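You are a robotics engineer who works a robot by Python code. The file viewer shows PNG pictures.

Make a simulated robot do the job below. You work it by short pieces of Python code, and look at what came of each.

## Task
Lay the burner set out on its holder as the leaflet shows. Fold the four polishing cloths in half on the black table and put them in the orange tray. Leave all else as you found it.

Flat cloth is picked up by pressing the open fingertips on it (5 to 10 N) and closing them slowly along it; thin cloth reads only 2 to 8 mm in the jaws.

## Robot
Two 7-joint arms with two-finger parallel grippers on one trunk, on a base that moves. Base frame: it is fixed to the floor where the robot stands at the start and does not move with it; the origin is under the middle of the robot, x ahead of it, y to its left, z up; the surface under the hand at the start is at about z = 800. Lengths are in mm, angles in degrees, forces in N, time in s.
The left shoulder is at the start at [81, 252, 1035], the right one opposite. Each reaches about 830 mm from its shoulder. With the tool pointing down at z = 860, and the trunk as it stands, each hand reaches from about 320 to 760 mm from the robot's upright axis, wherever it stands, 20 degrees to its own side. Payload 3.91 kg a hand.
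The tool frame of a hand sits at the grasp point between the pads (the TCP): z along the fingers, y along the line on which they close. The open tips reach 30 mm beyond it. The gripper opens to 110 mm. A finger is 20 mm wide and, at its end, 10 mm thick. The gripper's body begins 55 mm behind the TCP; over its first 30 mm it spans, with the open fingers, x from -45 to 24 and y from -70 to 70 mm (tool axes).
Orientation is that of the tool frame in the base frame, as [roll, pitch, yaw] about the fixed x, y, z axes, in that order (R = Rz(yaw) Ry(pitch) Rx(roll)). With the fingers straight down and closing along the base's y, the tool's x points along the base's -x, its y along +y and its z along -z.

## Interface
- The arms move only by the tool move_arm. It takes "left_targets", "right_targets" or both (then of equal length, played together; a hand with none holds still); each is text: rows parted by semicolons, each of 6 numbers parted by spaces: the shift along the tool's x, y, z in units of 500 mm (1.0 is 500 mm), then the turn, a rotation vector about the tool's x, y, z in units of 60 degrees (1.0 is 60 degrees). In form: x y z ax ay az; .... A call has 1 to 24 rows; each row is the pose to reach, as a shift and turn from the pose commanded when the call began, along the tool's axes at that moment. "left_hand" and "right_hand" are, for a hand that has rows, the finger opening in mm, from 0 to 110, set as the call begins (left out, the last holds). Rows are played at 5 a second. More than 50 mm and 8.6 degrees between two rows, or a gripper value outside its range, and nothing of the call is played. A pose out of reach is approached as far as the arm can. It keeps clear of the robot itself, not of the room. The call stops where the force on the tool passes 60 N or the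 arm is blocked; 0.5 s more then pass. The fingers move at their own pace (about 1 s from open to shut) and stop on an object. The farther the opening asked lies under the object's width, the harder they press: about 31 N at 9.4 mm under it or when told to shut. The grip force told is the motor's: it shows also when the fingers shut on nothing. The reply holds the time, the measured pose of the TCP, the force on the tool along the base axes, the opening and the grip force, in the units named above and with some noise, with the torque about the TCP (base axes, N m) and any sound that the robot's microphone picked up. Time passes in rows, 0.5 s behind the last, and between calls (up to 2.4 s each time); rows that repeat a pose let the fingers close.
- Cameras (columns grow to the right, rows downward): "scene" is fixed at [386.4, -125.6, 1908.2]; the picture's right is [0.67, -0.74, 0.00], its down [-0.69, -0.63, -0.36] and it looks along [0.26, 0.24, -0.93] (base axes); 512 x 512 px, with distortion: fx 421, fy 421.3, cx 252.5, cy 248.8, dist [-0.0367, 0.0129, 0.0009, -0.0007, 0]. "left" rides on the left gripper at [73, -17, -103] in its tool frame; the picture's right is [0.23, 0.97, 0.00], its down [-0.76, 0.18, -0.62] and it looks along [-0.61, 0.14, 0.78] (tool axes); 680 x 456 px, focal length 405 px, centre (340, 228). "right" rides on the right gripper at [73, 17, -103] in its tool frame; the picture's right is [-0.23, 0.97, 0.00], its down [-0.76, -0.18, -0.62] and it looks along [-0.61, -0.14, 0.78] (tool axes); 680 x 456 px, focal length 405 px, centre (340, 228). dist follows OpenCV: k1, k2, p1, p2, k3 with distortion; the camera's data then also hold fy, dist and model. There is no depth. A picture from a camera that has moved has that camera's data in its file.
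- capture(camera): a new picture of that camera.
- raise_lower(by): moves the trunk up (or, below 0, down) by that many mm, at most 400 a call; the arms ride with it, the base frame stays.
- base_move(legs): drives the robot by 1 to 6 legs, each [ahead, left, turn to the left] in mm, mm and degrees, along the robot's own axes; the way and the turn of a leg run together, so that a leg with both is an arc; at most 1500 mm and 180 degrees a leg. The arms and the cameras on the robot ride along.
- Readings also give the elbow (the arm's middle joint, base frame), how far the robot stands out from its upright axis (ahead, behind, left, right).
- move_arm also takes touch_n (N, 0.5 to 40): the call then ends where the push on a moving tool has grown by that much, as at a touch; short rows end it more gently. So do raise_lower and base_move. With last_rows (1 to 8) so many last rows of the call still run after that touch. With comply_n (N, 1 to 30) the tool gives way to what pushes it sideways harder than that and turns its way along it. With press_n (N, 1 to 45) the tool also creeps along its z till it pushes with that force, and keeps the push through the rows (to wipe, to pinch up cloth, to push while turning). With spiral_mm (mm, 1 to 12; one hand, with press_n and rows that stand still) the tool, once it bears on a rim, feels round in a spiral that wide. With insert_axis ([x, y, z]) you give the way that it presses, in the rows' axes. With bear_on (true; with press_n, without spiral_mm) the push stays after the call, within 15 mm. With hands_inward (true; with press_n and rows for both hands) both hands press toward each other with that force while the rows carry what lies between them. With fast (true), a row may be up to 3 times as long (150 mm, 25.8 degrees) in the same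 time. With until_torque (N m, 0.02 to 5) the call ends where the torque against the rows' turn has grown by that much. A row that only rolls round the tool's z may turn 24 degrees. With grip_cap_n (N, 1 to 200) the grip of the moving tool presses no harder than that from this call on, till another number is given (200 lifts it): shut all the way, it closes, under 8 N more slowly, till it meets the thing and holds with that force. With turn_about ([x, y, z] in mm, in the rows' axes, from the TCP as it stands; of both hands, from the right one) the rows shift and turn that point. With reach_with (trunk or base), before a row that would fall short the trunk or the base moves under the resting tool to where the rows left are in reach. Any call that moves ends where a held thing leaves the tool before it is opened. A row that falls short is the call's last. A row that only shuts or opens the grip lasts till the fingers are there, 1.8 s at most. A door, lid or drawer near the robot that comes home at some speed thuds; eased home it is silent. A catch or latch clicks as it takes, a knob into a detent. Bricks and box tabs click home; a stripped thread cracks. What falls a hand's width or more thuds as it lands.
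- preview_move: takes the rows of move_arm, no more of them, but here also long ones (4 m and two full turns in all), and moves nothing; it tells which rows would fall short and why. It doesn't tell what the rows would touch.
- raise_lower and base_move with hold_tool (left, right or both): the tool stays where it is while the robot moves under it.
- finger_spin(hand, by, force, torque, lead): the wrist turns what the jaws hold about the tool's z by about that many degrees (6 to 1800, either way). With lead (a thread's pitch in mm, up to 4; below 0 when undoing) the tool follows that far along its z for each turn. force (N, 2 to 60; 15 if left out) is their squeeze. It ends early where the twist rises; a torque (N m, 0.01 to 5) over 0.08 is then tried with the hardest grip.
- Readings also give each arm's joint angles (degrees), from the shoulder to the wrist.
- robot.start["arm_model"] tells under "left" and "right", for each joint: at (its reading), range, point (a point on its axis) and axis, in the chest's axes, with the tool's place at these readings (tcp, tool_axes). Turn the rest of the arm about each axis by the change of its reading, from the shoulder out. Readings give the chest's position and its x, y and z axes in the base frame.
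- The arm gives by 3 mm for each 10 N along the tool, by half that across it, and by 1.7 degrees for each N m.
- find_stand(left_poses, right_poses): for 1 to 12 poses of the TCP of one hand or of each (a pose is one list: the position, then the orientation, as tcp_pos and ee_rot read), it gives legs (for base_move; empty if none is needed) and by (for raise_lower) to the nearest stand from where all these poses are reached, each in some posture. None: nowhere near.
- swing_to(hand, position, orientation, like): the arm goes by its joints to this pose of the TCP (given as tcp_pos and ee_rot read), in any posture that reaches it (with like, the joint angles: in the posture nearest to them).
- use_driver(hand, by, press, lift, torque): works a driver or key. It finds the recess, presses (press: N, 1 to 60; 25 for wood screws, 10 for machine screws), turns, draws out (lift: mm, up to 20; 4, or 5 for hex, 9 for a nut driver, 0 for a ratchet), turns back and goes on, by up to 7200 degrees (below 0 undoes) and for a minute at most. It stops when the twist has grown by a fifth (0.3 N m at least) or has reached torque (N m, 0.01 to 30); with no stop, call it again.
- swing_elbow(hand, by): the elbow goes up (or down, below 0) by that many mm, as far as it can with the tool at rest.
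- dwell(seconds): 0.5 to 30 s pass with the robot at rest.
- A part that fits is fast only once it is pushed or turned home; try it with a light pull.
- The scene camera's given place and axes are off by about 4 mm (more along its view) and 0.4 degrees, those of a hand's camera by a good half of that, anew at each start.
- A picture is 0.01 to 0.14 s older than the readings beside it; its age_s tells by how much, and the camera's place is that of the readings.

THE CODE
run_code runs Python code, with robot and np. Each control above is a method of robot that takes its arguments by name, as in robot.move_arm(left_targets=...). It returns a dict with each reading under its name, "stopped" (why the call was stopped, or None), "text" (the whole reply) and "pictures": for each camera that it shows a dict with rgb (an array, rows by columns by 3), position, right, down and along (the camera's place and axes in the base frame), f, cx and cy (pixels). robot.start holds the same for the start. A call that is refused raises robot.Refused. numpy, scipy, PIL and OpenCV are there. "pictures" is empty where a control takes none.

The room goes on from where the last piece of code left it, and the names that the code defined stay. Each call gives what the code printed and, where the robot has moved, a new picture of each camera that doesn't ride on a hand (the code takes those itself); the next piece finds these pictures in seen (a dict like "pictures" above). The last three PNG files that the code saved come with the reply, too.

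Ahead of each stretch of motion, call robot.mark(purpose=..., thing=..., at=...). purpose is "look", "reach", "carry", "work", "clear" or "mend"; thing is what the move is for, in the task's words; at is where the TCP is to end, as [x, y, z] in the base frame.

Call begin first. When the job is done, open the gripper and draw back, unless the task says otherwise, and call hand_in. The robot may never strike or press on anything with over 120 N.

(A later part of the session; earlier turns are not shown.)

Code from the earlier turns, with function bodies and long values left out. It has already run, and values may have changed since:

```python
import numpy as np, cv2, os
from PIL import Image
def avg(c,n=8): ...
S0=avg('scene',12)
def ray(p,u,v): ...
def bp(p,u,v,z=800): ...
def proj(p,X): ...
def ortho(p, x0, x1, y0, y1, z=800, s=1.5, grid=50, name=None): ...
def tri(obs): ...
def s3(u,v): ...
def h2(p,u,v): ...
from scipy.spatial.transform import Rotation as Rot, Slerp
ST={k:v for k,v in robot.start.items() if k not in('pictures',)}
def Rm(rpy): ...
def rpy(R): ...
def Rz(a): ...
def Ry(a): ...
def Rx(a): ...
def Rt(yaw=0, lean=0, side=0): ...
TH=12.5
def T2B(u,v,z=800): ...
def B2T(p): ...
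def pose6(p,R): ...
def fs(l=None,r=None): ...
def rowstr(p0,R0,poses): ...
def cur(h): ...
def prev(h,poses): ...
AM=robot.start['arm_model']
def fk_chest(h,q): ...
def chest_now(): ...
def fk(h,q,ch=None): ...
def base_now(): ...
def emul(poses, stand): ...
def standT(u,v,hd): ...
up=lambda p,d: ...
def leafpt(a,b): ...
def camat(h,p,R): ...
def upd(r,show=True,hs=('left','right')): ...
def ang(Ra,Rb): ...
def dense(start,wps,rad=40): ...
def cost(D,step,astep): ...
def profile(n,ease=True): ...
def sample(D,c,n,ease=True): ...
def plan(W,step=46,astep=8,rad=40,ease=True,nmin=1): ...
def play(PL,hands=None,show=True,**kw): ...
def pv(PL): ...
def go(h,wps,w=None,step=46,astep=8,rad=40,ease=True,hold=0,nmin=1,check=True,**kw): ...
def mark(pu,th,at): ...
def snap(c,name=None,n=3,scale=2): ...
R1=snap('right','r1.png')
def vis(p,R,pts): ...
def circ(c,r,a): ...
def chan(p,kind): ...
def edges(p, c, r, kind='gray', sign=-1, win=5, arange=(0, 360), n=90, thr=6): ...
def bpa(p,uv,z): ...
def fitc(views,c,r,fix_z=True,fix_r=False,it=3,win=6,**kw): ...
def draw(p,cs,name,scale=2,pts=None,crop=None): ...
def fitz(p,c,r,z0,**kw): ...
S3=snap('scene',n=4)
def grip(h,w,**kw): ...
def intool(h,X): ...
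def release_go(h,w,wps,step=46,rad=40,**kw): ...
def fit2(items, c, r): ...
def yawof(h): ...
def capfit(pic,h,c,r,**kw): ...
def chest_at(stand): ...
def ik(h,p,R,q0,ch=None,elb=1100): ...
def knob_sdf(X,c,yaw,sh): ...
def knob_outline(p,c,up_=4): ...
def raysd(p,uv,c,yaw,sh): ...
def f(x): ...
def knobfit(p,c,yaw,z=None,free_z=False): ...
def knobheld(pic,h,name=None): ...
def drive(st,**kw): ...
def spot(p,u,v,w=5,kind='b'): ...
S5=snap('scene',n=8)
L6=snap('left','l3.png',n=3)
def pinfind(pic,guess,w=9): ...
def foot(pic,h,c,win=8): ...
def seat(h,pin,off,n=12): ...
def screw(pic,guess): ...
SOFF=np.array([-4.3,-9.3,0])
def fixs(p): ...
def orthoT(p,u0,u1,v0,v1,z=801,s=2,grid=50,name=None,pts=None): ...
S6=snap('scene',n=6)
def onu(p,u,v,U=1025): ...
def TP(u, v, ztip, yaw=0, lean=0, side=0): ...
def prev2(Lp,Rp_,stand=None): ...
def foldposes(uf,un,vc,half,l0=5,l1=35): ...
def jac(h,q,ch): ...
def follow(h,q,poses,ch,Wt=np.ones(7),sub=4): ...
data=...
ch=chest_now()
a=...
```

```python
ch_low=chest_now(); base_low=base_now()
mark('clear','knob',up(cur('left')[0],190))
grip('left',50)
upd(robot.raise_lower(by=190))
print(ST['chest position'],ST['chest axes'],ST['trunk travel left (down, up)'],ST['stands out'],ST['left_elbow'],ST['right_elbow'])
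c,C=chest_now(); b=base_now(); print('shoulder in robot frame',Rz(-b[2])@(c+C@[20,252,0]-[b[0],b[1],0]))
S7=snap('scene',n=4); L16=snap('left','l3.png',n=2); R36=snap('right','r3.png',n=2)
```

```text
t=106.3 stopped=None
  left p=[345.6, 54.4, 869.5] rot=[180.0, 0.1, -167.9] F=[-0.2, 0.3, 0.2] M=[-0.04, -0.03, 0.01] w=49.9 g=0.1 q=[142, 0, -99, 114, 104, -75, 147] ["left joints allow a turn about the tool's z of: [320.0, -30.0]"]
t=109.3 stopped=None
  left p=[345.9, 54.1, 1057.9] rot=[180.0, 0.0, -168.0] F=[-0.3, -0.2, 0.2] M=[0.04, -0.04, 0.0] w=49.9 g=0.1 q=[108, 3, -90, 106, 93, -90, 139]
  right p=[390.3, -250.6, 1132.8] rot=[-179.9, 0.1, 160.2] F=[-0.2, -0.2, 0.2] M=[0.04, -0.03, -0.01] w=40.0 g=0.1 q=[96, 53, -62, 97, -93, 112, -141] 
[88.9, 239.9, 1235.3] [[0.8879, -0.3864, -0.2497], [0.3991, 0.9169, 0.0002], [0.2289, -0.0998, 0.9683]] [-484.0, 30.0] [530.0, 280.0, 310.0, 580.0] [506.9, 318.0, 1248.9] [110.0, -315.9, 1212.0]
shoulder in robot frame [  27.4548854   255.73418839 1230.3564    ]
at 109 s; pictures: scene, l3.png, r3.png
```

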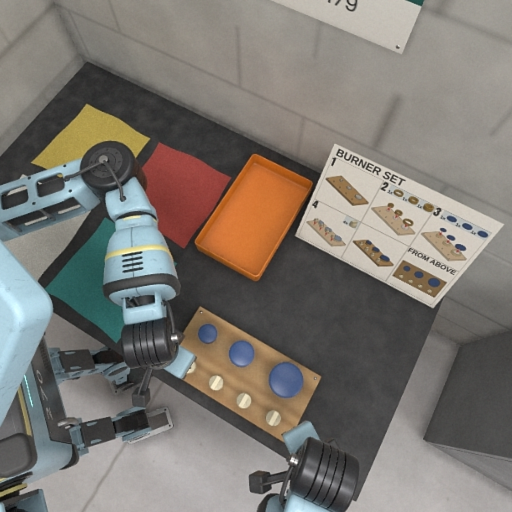

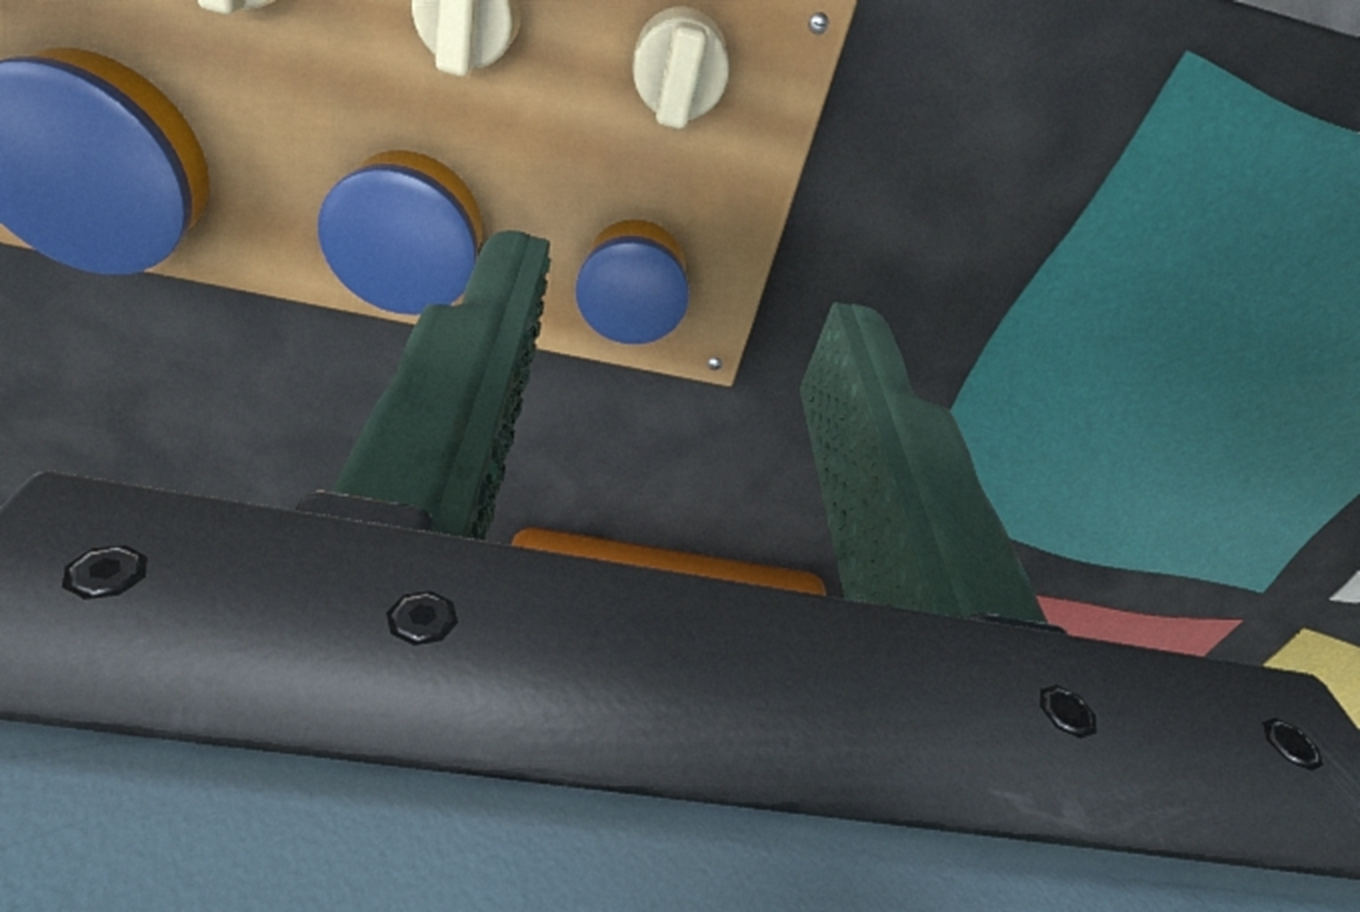

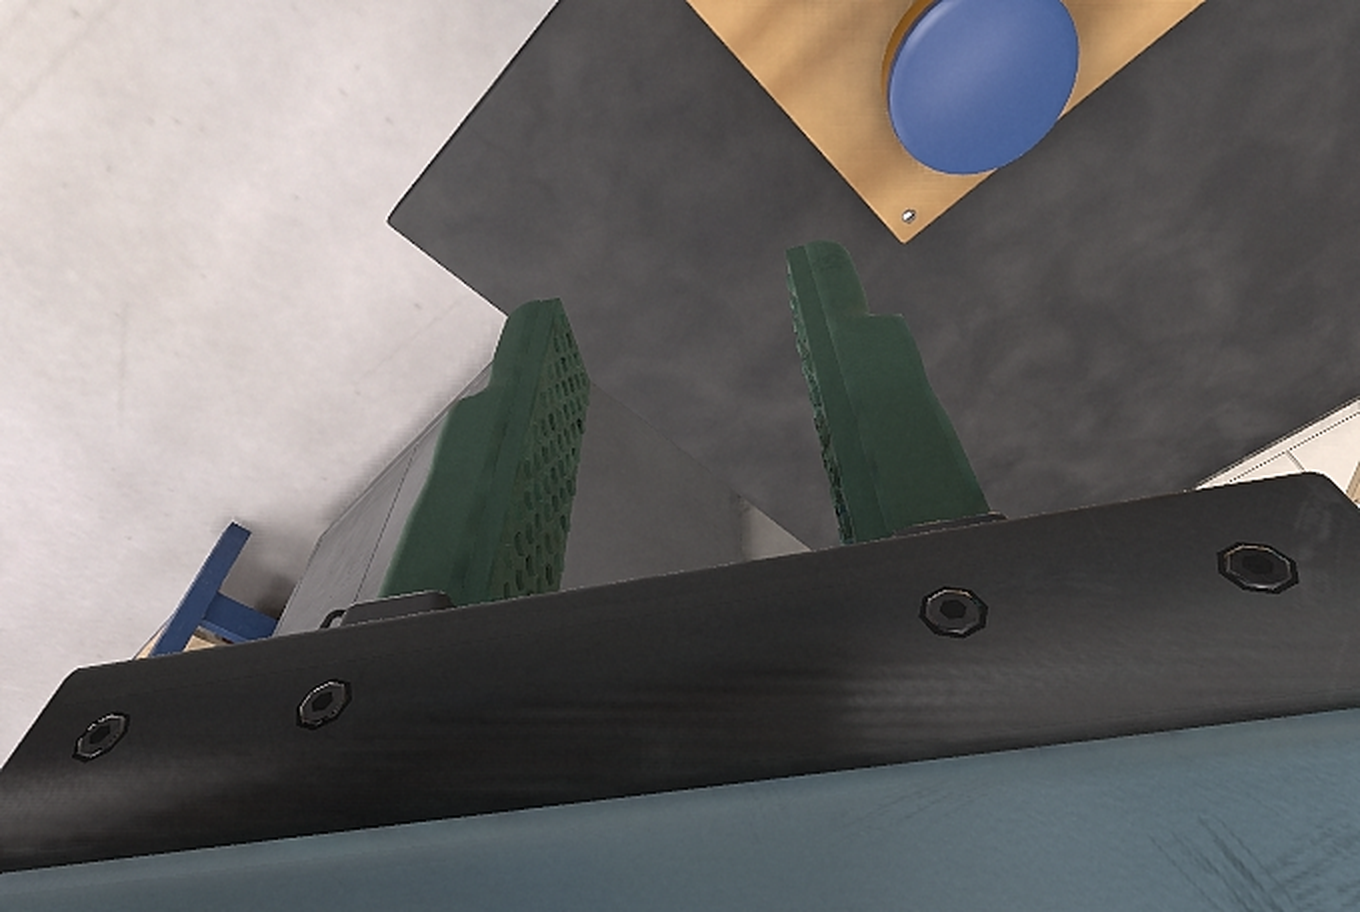

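```python
import re,ast
def fsT(l=None,r=None):
    s=fs(l,r); m=re.match(r'legs: (.*) by: (.*)',s)
    if not m or m.group(1)=='None': return None
    legs=ast.literal_eval(m.group(1)); b=base_now().copy()
    for a,l_,t in legs:
        d=Rz(b[2]+t/2)@[a,l_,0]*np.sinc(np.radians(t/2)/np.pi); b+=[d[0],d[1],t]
    T=B2T(b[:2]); return (int(T[0]),int(T[1]),int(round(b[2]-TH)),float(m.group(2)))
for vc in (30,297,450,520,597):
    print(vc,[ (u,fsT([TP(u,vc+95,802)],[TP(u,vc-95,802)])) for u in (780,820,850,875,900)])
print([ (v,fsT(None,[TP(860,v,802)])) for v in (400,500,600,700)])
print([ (v,fsT([TP(860,v,802)],None)) for v in (600,700,760)])
print([ (v,fsT([TP(450,v+95,802)],[TP(450,v-95,802)])) for v in (500,597,660)])
```

```text
30 [(780, (206, 68, -6, -100.0)), (820, (222, -36, -6, -100.0)), (850, None), (875, None), (900, None)]
297 [(780, (218, 338, -6, -100.0)), (820, (234, 233, -6, -100.0)), (850, (218, 338, -6, -100.0)), (875, None), (900, None)]
450 [(780, (201, 443, -6, -200.0)), (820, (201, 443, -6, -200.0)), (850, None), (875, None), (900, None)]
520 [(780, (201, 443, -6, -200.0)), (820, (201, 443, -6, -200.0)), (850, None), (875, None), (900, None)]
597 [(780, None), (820, None), (850, None), (875, None), (900, None)]
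[(400, (96, 426, 54, -200.0)), (500, (96, 426, 54, -200.0)), (600, (96, 426, 54, -200.0)), (700, (80, 531, 54, -100.0))]
[(600, (157, 382, -36, -100.0)), (700, (157, 382, -36, -100.0)), (760, (201, 443, -21, -100.0))]
[(500, (141, 487, -36, 0.0)), (597, (201, 443, -6, 0.0)), (660, (201, 443, -6, 0.0))]
at 109 s; pictures: scene
```

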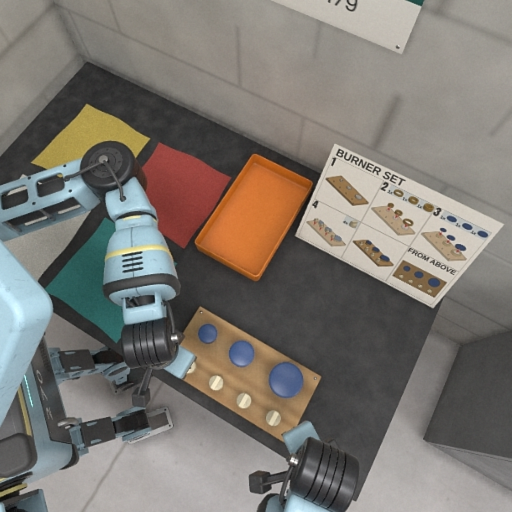

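```python
def swivel(h,q,dz,ch):
    q=np.array(q,float); p0,R0,J,Pn=jac(h,q,ch); z0=Pn[3][2]
    for i in range(400):
        p,R,J,Pn=jac(h,q,ch)
        if abs(Pn[3][2]-z0)>=abs(dz): break
        n=np.linalg.svd(J)[2][-1]; q2=q+n*1.0
        if (jac(h,q2,ch)[3][3][2]-Pn[3][2])*dz<0: q2=q-n*1.0
        q=follow(h,q2,[(p0,R0)],ch)[0][0]
    return q
def sim(h,q,segs,verbose=True):
    out=[]
    for name,stand,poses in segs:
        ch=chest_at(stand)
        for (q_,el,e) in follow(h,q,poses,ch):
            out.append((name,q_,B2T(el),e)); q=q_
    if verbose:
        for name,q_,el,e in out: print('  ',name,q_.round().astype(int),el.round(),round(e,1))
    return out
def fseq(uf,un,vc,s,l0,l1,half=90):
    v=vc+s*half
    return [TP(uf,v,870,0,l0),TP(uf,v,800,0,l0),TP((uf+un)/2,v,900,0,(l0+l1)/2),TP(un,v,806,0,l1),TP((uf+un)/2,v,802,0,0)]
for dz in (-120,-220):
    q=np.array(ST['left_joint angles'],float); ch=chest_at(standT(20,295,0))
    q=follow('left',q,[TP(566,385,950)],ch)[0][0]; print(dz,'before',q.round(),B2T(jac('left',q,ch)[3][3]))
    q=swivel('left',q,dz,ch)
    sim('left',q,[('teal',standT(20,295,0),fseq(566,330,295,1,0,35)),('red',standT(245,297,0),fseq(866,630,297,1,15,40)),('grey',standT(40,490,5),fseq(566,330,595,1,0,35)),('yel',standT(245,490,5),fseq(866,630,597,1,18,40))])
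print('right')
_=sim('right',np.array(ST['right_joint angles'],float),[('teal',standT(20,295,0),fseq(566,330,295,-1,0,35)),('red',standT(245,297,0),fseq(866,630,297,-1,15,40)),('grey',standT(40,490,5),fseq(566,330,595,-1,0,35)),('yel',standT(245,490,5),fseq(866,630,597,-1,18,40))])
```

```text
-120 before [101.  17. -95.  74.  88. -83.  57.] [ 372.9  623.  1206.2]
   teal [  70   10  -54   69   47 -100   44] [ 331.  582. 1057.] 0.0
   teal [ 66   8 -57  60  45 -91  41] [ 320.  570. 1037.] 0.0
   teal [  57   22  -59  116   34 -107   67] [ 272.  654. 1006.] 0.0
   teal [ 39  30 -82 128  -7 -97  82] [176. 691. 956.] 0.0
   teal [ 56  19 -61  94  45 -99  59] [270. 636. 997.] 0.0
   red [ 74   8 -59  62  41 -84  42] [ 566.  577. 1073.] 0.0
   red [ 70   5 -61  52  39 -74  40] [ 556.  559. 1053.] 0.0
   red [ 62  23 -62 107  28 -95  64] [ 515.  657. 1025.] 0.0
   red [ 44  29 -78 120  -5 -89  80] [427. 689. 968.] 0.0
   red [ 64  14 -62  75  48 -93  50] [ 532.  607. 1026.] 0.0
   grey [ 71  20 -58  75  54 -98  39] [ 312.  859. 1064.] 0.0
   grey [ 66  17 -60  68  51 -89  36] [ 303.  845. 1042.] 0.0
   grey [ 57  37 -58 122  42 -99  61] [ 231.  943. 1034.] 0.0
   grey [ 33  47 -75 136  -5 -84  76] [110. 979. 998.] 0.0
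   grey [ 56  31 -63 100  51 -94  52] [ 241.  914. 1017.] 0.0
   yel [ 74  16 -60  65  45 -79  35] [ 531.  842. 1076.] 0.0
   yel [ 70  13 -62  56  43 -70  33] [ 524.  822. 1054.] 0.0
   yel [ 62  34 -61 109  33 -86  56] [ 458.  931. 1044.] 0.0
   yel [ 40  43 -71 124   0 -76  73] [354. 964. 998.] 0.0
   yel [ 66  22 -64  75  54 -90  40] [ 499.  868. 1042.] 0.0
-220 before [101.  17. -95.  74.  88. -83.  57.] [ 372.9  623.  1206.2]
   teal [  56  -12  -13   69    0 -111   18] [ 283.  475. 1006.] 0.0
   teal [  53  -11  -14   60    0 -100   18] [273. 478. 994.] 0.0
   teal [  30   -8  -25  116   -9 -117   21] [161. 491. 922.] 0.0
   teal [ -2   8 -41 128 -27 -83  36] [-26. 575. 905.] 0.0
   teal [  32   -8  -21   94   -1 -114   21] [175. 493. 927.] 0.0
   red [ 59 -10 -16  62   0 -93  19] [ 524.  487. 1020.] 0.0
   red [ 58 -10 -17  52  -1 -81  19] [ 517.  487. 1012.] 0.0
   red [  35   -6  -25  107   -9 -103   22] [414. 506. 931.] 0.0
   red [  6   5 -36 120 -24 -77  35] [248. 564. 897.] 0.0
   red [  45   -9  -18   75    1 -107   20] [463. 491. 963.] 0.0
   grey [  53   -4  -14   76    6 -114   11] [278. 738. 991.] 0.0
   grey [  50   -4  -15   68    6 -103   10] [265. 738. 979.] 0.0
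   grey [  29    1  -18  122    2 -118   14] [153. 755. 914.] 0.0
   grey [-11  14 -25 136 -12 -75  23] [-74. 805. 923.] 0.0
   grey [  31    1  -18  100    6 -115   14] [165. 753. 918.] 0.0
   yel [ 58  -3 -16  65   5 -91  11] [ 502.  742. 1011.] 0.0
   yel [ 56  -4 -16  56   5 -79  11] [ 494.  739. 1002.] 0.0
   yel [  35    2  -18  109    1 -100   14] [391. 761. 928.] 0.0
   yel [  3  10 -23 124  -9 -72  21] [207. 790. 902.] 0.0
   yel [  46   -2  -16   75    7 -107   12] [451. 746. 963.] 0.0
right
   teal [  81   16  -76   70 -113   89 -128] [ 354.  -18. 1109.] 0.0
   teal [  77   13  -79   62 -116   81 -132] [ 3.440e+02 -1.000e+00  1.081e+03] 0.0
   teal [  76   31  -81  117 -131   93  -98] [ 318.  -96. 1093.] 0.0
   teal [  60   31 -103  129 -176   97  -78] [ 259.  -97. 1014.] 0.0
   teal [  73   26  -85   95 -119   84 -110] [ 317.  -70. 1069.] 0.0
   red [  84   14  -81   63 -121   75 -130] [ 585.   -2. 1120.] 0.0
   red [  79   10  -82   53 -123   67 -132] [ 576.   20. 1091.] 0.0
   red [  80   29  -85  108 -139   84 -101] [ 554.  -87. 1108.] 0.0
   red [  64   31 -101  121 -176   89  -81] [ 501.  -96. 1032.] 0.0
   red [  78   19  -85   76 -114   80 -122] [ 565.  -33. 1087.] 0.0
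   grey [  84   10  -82   70 -110   87 -116] [ 405.  243. 1118.] 0.0
   grey [  79    7  -85   61 -113   79 -120] [ 392.  259. 1088.] 0.0
   grey [  82   18  -89  112 -129   95  -83] [ 398.  197. 1108.] 0.0
   grey [  69   10 -112  120 -164  105  -59] [ 355.  239. 1027.] 0.0
   grey [  77   16  -91   92 -117   82  -97] [ 385.  208. 1078.] 0.0
   yel [  87    7  -88   59 -121   72 -118] [ 615.  265. 1134.] 0.0
   yel [  82    3  -90   49 -123   64 -121] [ 601.  288. 1101.] 0.0
   yel [  87   17  -94  101 -137   85  -88] [ 612.  202. 1131.] 0.0
   yel [  74   13 -110  111 -165   95  -66] [ 578.  222. 1053.] 0.0
   yel [  81   10  -91   69 -110   78 -114] [ 602.  246. 1098.] 0.0
at 109 s; pictures: none, as the robot has not moved
```

```python
stT=standT(25,290,0)
mark('reach','teal polishing cloth',TP(570,383,855)[0])
drive(stT)
S8=snap('scene',n=6); L17=snap('left','l3.png',n=2); R37=snap('right',None,n=2)
ch=chest_now(); q0=np.array(ST['left_joint angles'],float)
pL,RL=TP(570,383,855)
q1=follow('left',q0,[(pL,RL)],ch)[0][0]; z0=jac('left',q1,ch)[3][3][2]; q1=swivel('left',q1,1012-z0,ch); print(q1.round(),B2T(jac('left',q1,ch)[3][3]))
for t in np.linspace(0,1,7):
    p,R,pts=fk('left',q0+(q1-q0)*t); print('    ',B2T(p),'tilt',round(np.degrees(np.arccos(min(1,-R[2,2])))),'elbow',B2T(pts[3]),'wrist',B2T(pts[5]))
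print(B2T(cur('right')[0]))
_=orthoT(S8,280,700,100,560,s=2.5,name='o.png')
```

```text
t=111.6 stopped=None
  left p=[291.4, 295.4, 1058.8] rot=[179.9, -0.2, -131.9] F=[-0.3, 0.1, 0.1] M=[-0.01, -0.04, 0.0] w=49.9 g=0.1 q=[108, 3, -90, 106, 94, -90, 139]
  right p=[506.4, 75.3, 1133.9] rot=[-179.9, 0.0, -163.7] F=[0.0, -0.1, 0.2] M=[0.03, -0.01, 0.0] w=40.0 g=0.1 q=[96, 53, -62, 97, -93, 112, -141] 
base [-40.5 292.6  12.4] [ 23.8 294.4   0. ] chest [-26.0, 294.1, 1235.4] out [530.0, 280.0, 310.0, 580.0]
[  59.    1.  -34.   70.   25. -107.   33.] [ 309.6  536.1 1011.5]
     [ 348.6  225.5 1059.2] tilt 0 elbow [ 390.7  531.5 1249.5] wrist [ 349.6  225.6 1249.2]
     [ 397.   199.6 1071.6] tilt 9 elbow [ 390.4  530.5 1207.3] wrist [ 384.7  226.4 1259.3]
     [ 451.9  196.5 1074.1] tilt 15 elbow [ 384.8  530.3 1165.3] wrist [ 427.3  238.9 1257.7]
     [ 506.6  217.1 1058.7] tilt 17 elbow [ 373.8  530.8 1124.1] wrist [ 473.2  262.6 1240.1]
     [ 551.4  258.7 1020.6] tilt 16 elbow [ 357.6  532.  1084.4] wrist [ 516.7  296.  1203.7]
     [575.5 316.4 960.7] tilt 10 elbow [ 336.2  533.8 1046.6] wrist [ 551.2  337.  1148. ]
     [570. 383. 885.] tilt 0 elbow [ 309.6  536.1 1011.5] wrist [ 570.  383. 1075.]
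[ 510.7  -36.1 1133.9]
at 112 s; pictures: scene, l3.png, o.png
```

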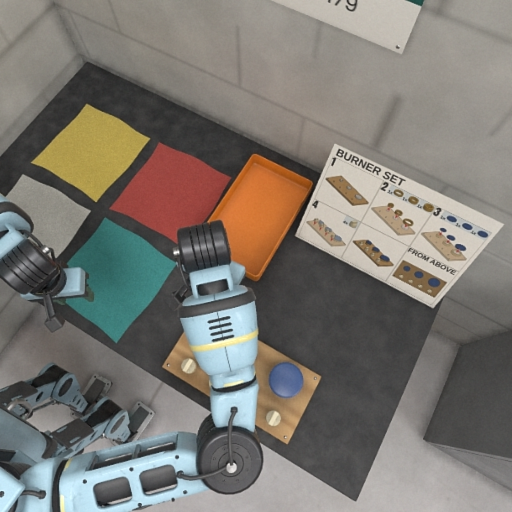

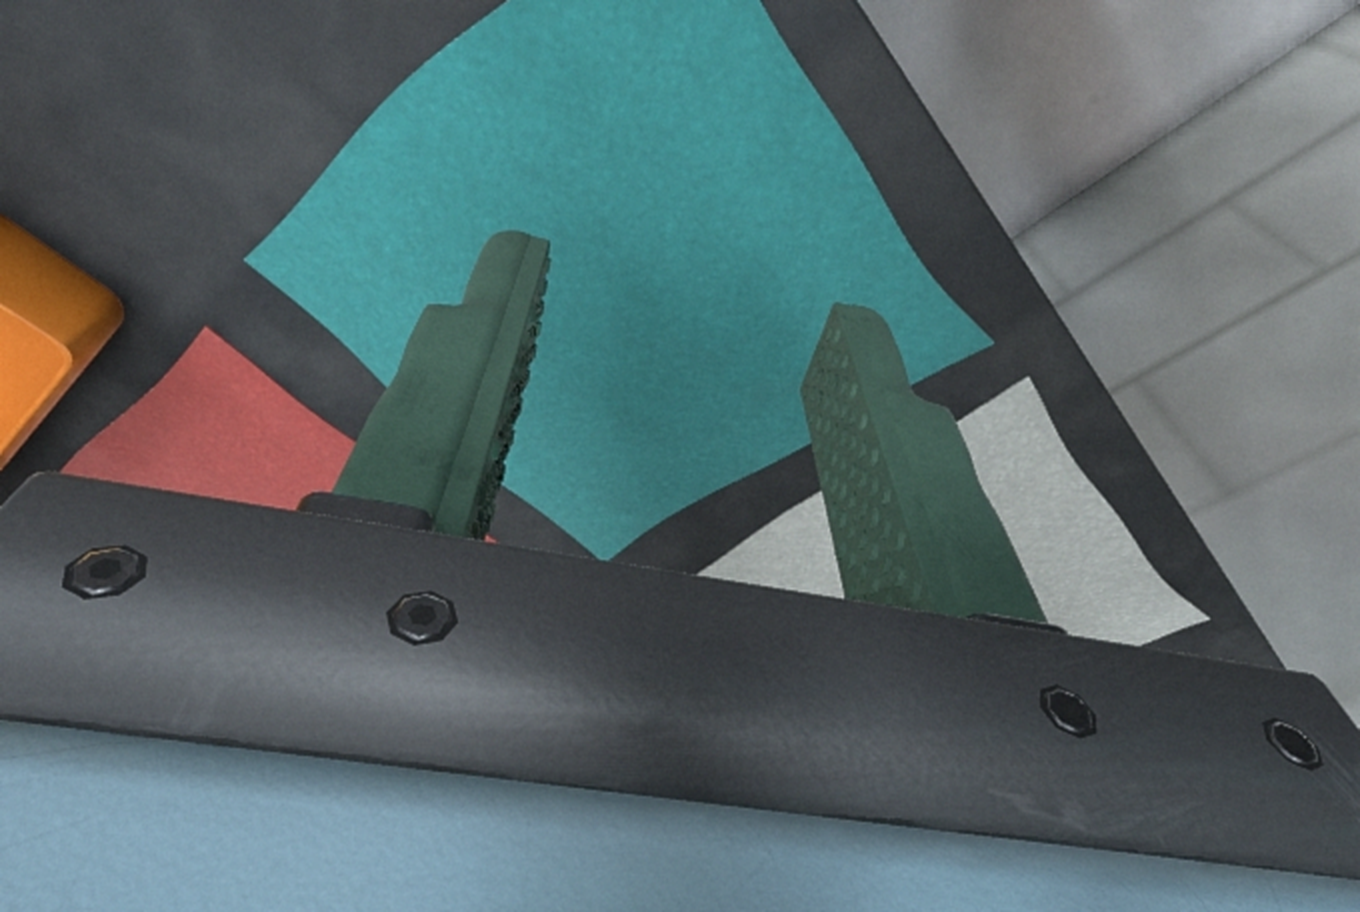

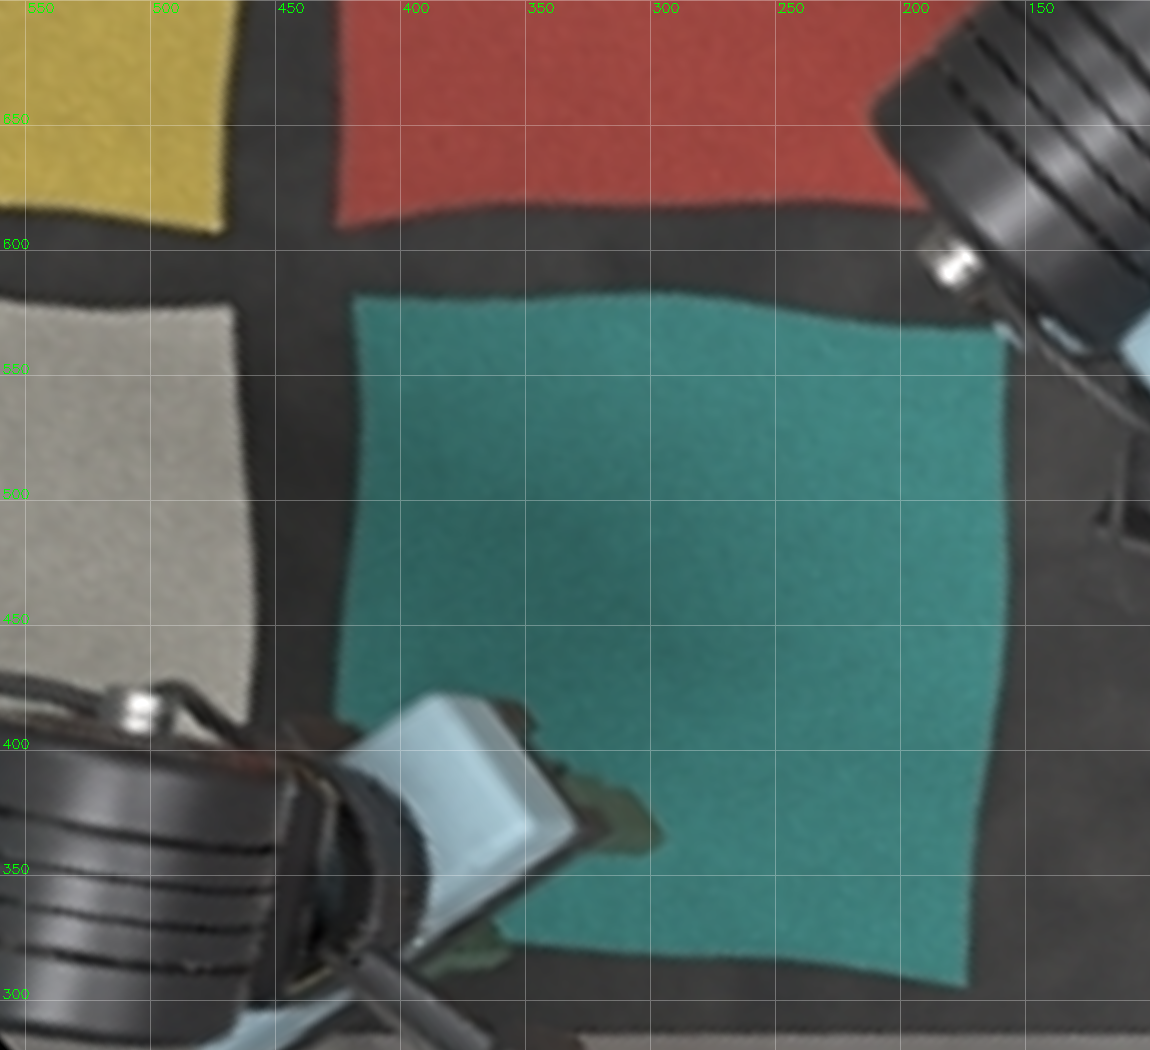

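```python
mark('reach','teal polishing cloth',pL)
upd(robot.swing_to(hand='left',position=pL.tolist(),orientation=rpy(RL).tolist(),like=q1.tolist()),True,('left',)); print(B2T(ST['left_elbow']))
pR,RR=TP(560,194,855)
mark('reach','teal polishing cloth',pR)
go('right',[(up(pR,40)+T2B(0,-15,0),RR),(pR,RR)],w=56)
L18=snap('left',None,n=2); R38=snap('right',None,n=2)
a=orthoT(L18,500,640,330,470,s=5,grid=10); b=orthoT(R38,500,640,120,260,s=5,grid=10)
Image.fromarray(np.hstack([a,b])).save('o.png')
print(B2T(cur('left')[0]),B2T(cur('right')[0]))
```

```text
t=114.8 stopped=None
  left p=[473.5, 498.0, 885.1] rot=[179.9, -0.2, -167.7] F=[-0.3, -0.1, -0.2] M=[0.01, -0.04, 0.0] w=49.9 g=0.0 q=[59, 1, -34, 69, 25, -107, 32] 
[ 309.3  534.9 1012. ]
t=117.2 stopped=None
  right p=[504.4, 310.2, 884.5] rot=[-179.8, 0.1, -167.2] F=[-0.1, -0.3, 0.2] M=[0.06, -0.02, 0.0] w=55.8 g=0.0 q=[83, 19, -84, 74, -109, 84, -125] ["right joints allow a turn about the tool's z of: [320.0, -50.0]"]
[569.8 383.3 884.9] [559.6 193.7 884.5]
at 117 s; pictures: scene, o.png
```

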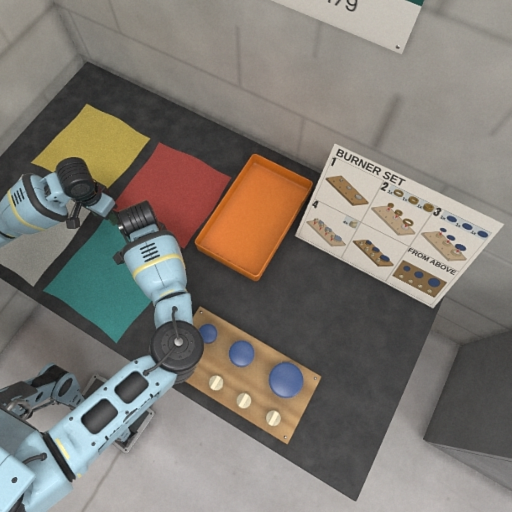

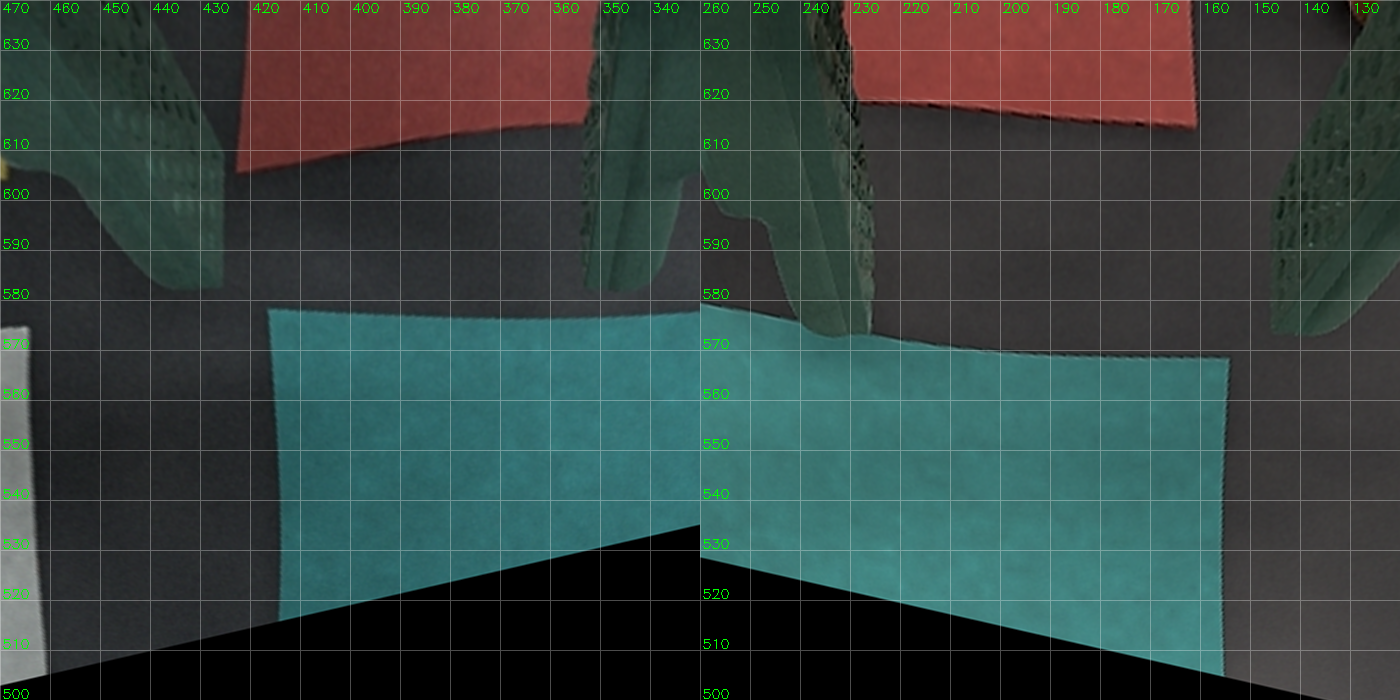

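```python
def go2(WL,WR,w=None,step=46,astep=8,rad=40,ease=True,hold=0,nmin=1,pre=0,**kw):
    PL=plan({'left':WL,'right':WR},step,astep,rad,ease,nmin)
    for h in PL: PL[h]=[cur(h)]*pre+PL[h]+[PL[h][-1]]*hold
    t=pv(PL)
    if 'every row' not in t: print('NOT MOVED:',t); raise RuntimeError(t)
    return play(PL,None if w is None else {'left':w,'right':w},**kw)
def tips(h): p,R=cur(h); return B2T(p+R@[0,0,30])
def still(n): return '; '.join(['0 0 0 0 0 0']*n)
a=TP(568,378.5,804); b=TP(560.5,192,804)
mark('reach','teal polishing cloth',(a[0]+b[0])/2)
go2([a],[b],w=56,step=25)
upd(robot.move_arm(left_targets=still(3),right_targets=still(3),press_n=7))
print(tips('left'),tips('right'))
L19=snap('left','l3.png',n=1); R39=snap('right','r3.png',n=1)
```

```text
t=118.4 stopped=None
  left p=[472.7, 492.4, 833.8] rot=[-179.7, 0.0, -167.1] F=[-0.7, 0.0, -0.2] M=[0.0, -0.09, 0.0] w=55.8 g=0.1 q=[57, 0, -35, 63, 23, -99, 32]
  right p=[505.9, 309.6, 834.3] rot=[179.8, -0.3, -167.7] F=[-0.1, -0.3, 0.0] M=[0.06, -0.02, 0.0] w=55.8 g=0.1 q=[80, 17, -85, 68, -111, 79, -128] ["left joints allow a turn about the tool's z of: [220.0, -130.0]", "right joints allow a turn about the tool's z of: [320.0, -40.0]"]
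t=119.3 stopped=None
  left p=[472.7, 492.2, 830.7] rot=[-179.8, 0.2, -167.1] F=[-2.3, 1.3, 11.8] M=[0.11, 0.04, 0.01] w=55.8 g=0.2 q=[57, 0, -35, 62, 23, -98, 31]
  right p=[505.8, 309.6, 831.5] rot=[-180.0, -0.2, -167.8] F=[-0.2, -0.4, 8.7] M=[-0.2, -0.08, 0.0] w=55.8 g=0.0 q=[79, 16, -85, 66, -111, 78, -128] ["left joints allow a turn about the tool's z of: [220.0, -130.0]", "right joints allow a turn about the tool's z of: [320.0, -40.0]"]
[568.1 378.1 800.7] [560.7 192.8 801.5]
at 119 s; pictures: scene, l3.png, r3.png
```

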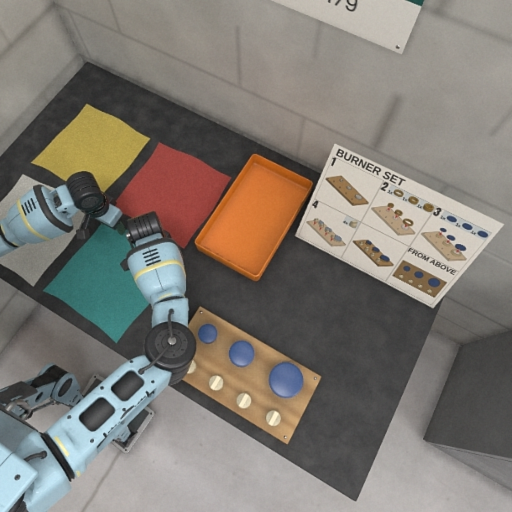

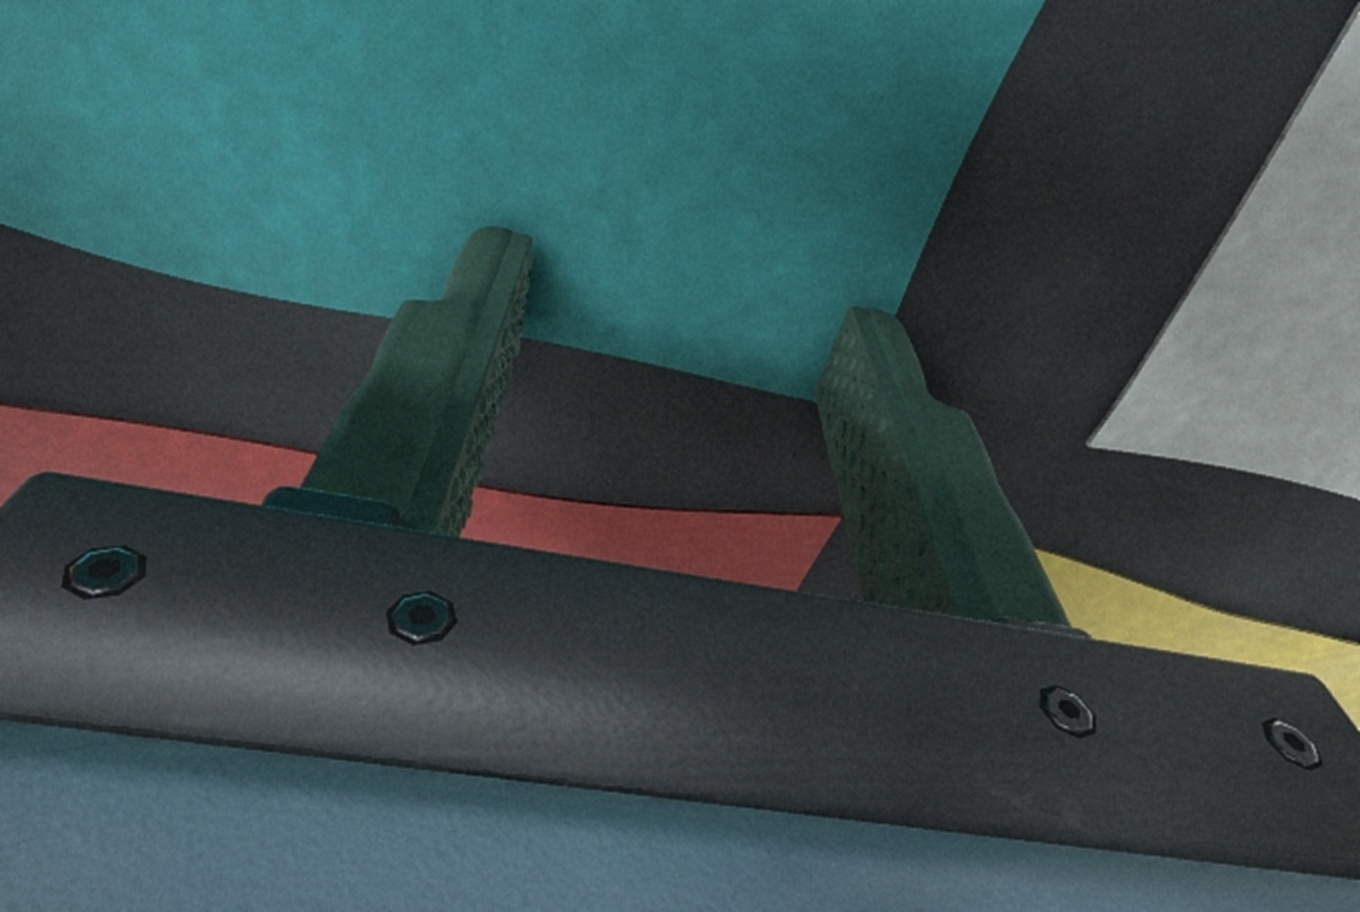

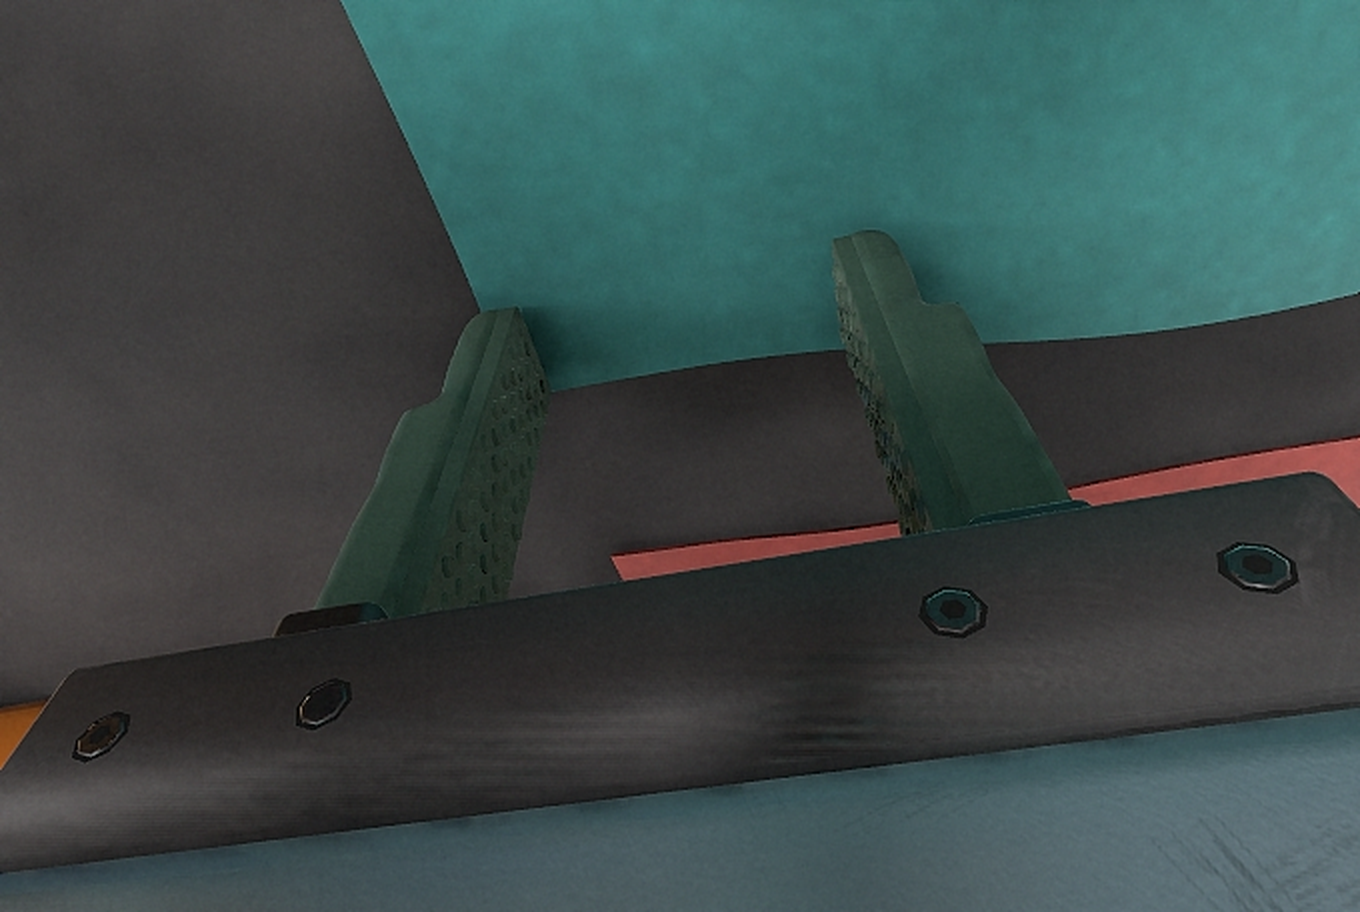

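```python
def yrows(vals): return '; '.join('0 %.5f 0 0 0 0'%(v/500) for v in vals)
sh=np.array([3.5,7,10,12.5,14,14,14])
mark('work','teal polishing cloth',(cur('left')[0]+cur('right')[0])/2)
upd(robot.move_arm(left_targets=yrows(-sh),right_targets=yrows(sh),left_hand=0,right_hand=0,press_n=7,grip_cap_n=28))
print(tips('left'),tips('right'))
L20=snap('left','l3.png',n=1); R40=snap('right','r3.png',n=1)
```

```text
t=121.2 stopped=None
  left p=[475.8, 479.1, 830.8] rot=[-179.9, 0.3, -167.4] F=[-1.8, 1.6, 6.2] M=[-0.03, -0.02, 0.0] w=9.3 g=31.6 q=[57, -2, -36, 61, 22, -98, 32]
  right p=[503.4, 321.8, 831.3] rot=[-179.8, 0.3, -167.7] F=[0.7, -1.9, 6.3] M=[-0.07, -0.01, 0.03] w=9.9 g=31.2 q=[80, 15, -86, 66, -112, 78, -127] ["left joints allow a turn about the tool's z of: [220.0, -120.0]", "right joints allow a turn about the tool's z of: [320.0, -40.0]"]
[568.4 364.7 800.8] [561.3 205.1 801.3]
at 121 s; pictures: scene, l3.png, r3.png
```

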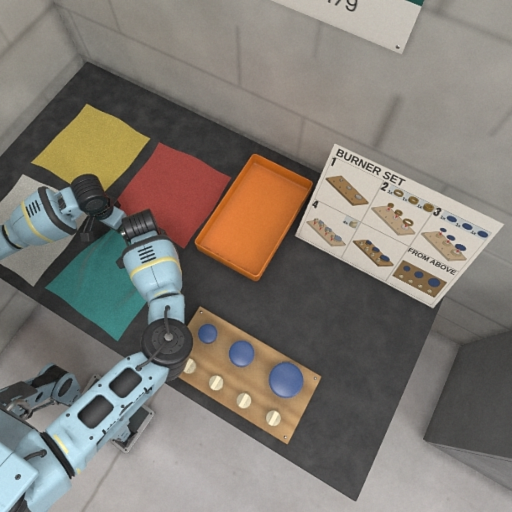

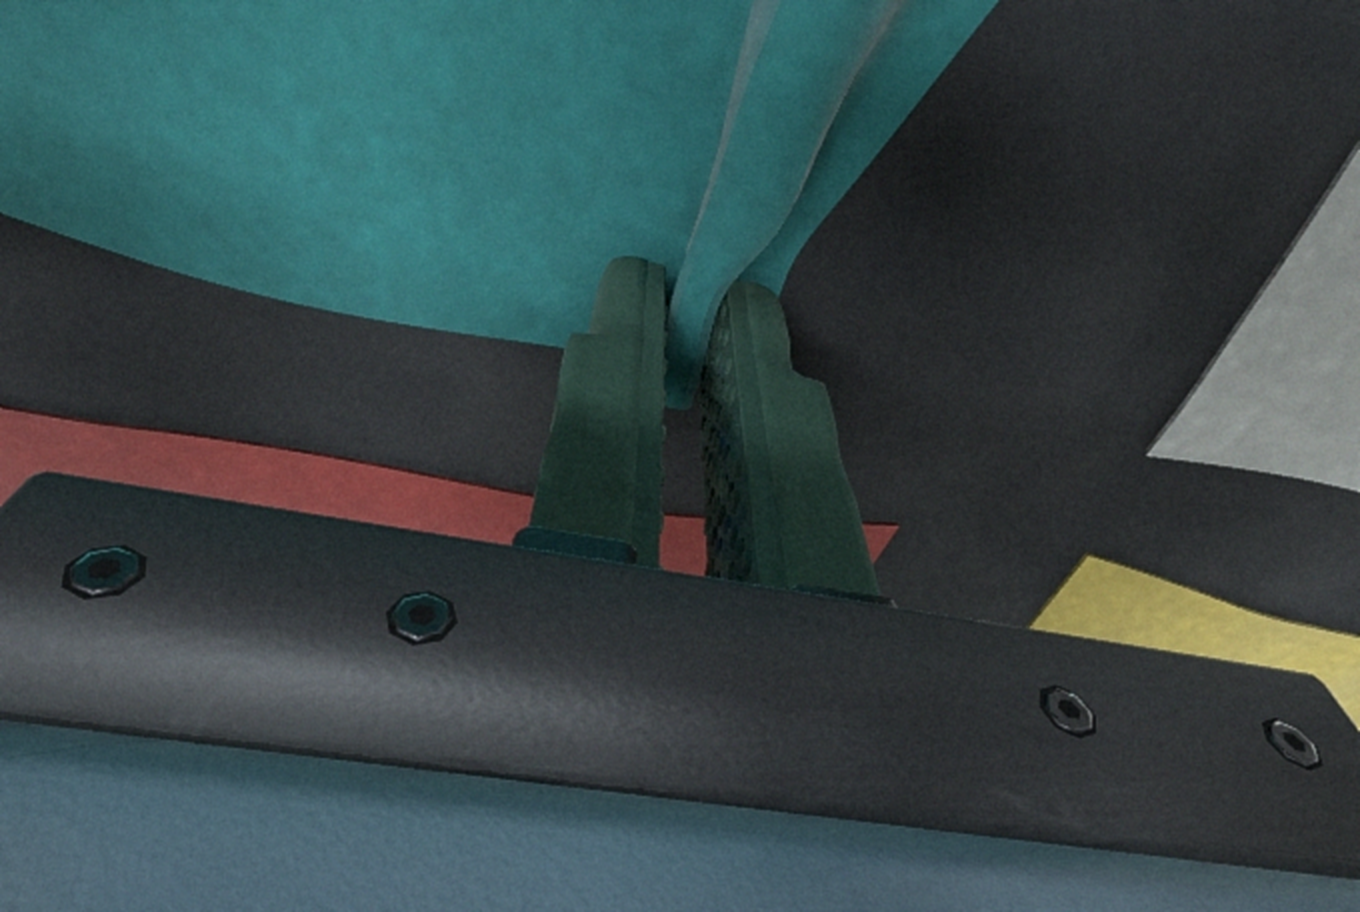

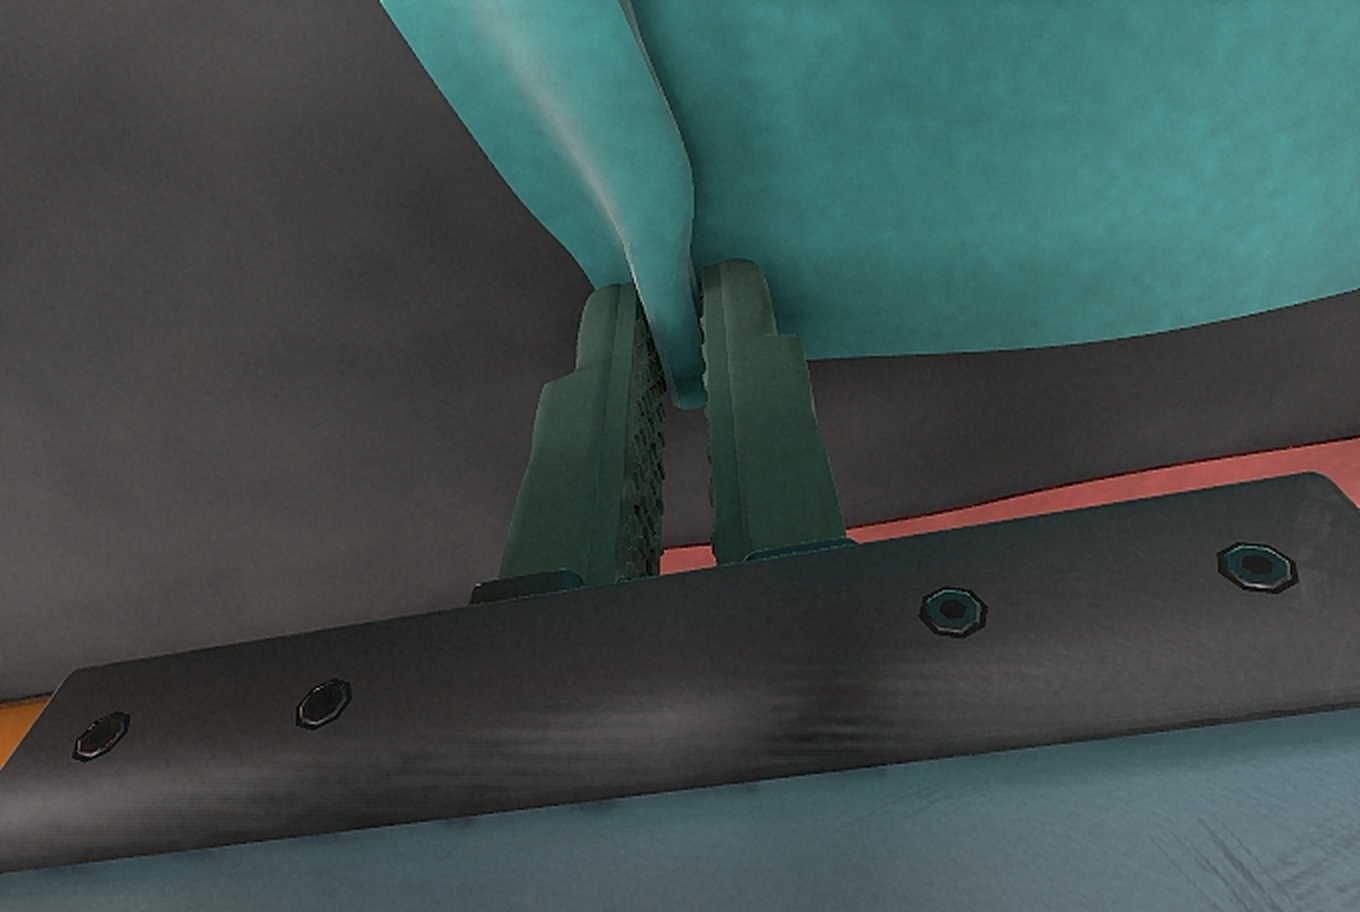

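```python
tl,tr=tips('left'),tips('right')
def arc(t0,t1,fr):
    # fr: list of (fraction of the way, height above table, lean)
    return [TP(t0[0]+(t1[0]-t0[0])*f,t0[1]+(t1[1]-t0[1])*f,801+h,0,l) for f,h,l in fr]
eL=np.array([349,tl[1]+15]); eR=np.array([340,tr[1]+15])
A1=[(.10,42,3),(.32,84,9),(.55,95,15)]
mark('work','teal polishing cloth',TP(345,300,808,0,28)[0])
go2(arc(tl,eL,A1),arc(tr,eR,A1),step=26,rad=25)
print(tips('left'),tips('right'))
L21=snap('left',None,n=1); R41=snap('right',None,n=1); S9=snap('scene',n=3)
Image.fromarray(np.hstack([L21['rgb'][::-1,::-1],R41['rgb'][::-1,::-1]])).save('h.png')
Image.fromarray(S9['rgb'][190:360,30:200]).resize((1020,1020),Image.LANCZOS).save('c.png')
```

```text
t=123.9 stopped=None
  left p=[349.6, 457.8, 922.5] rot=[-180.0, 14.6, -167.5] F=[-0.4, 0.2, -0.2] M=[-0.02, -0.05, -0.01] w=9.3 g=31.5 q=[45, 12, -46, 114, 22, -115, 53]
  right p=[375.5, 302.5, 923.4] rot=[179.5, 14.4, -167.7] F=[-0.1, -0.3, 0.3] M=[0.06, 0.0, 0.01] w=9.6 g=30.2 q=[82, 29, -88, 116, -126, 89, -93] ["left joints allow a turn about the tool's z of: [280.0, -120.0]", "right joints allow a turn about the tool's z of: [290.0, -100.0]"]
[448.  371.3 893.5] [439.5 214.3 894.3]
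at 124 s; pictures: scene, h.png, c.png
```

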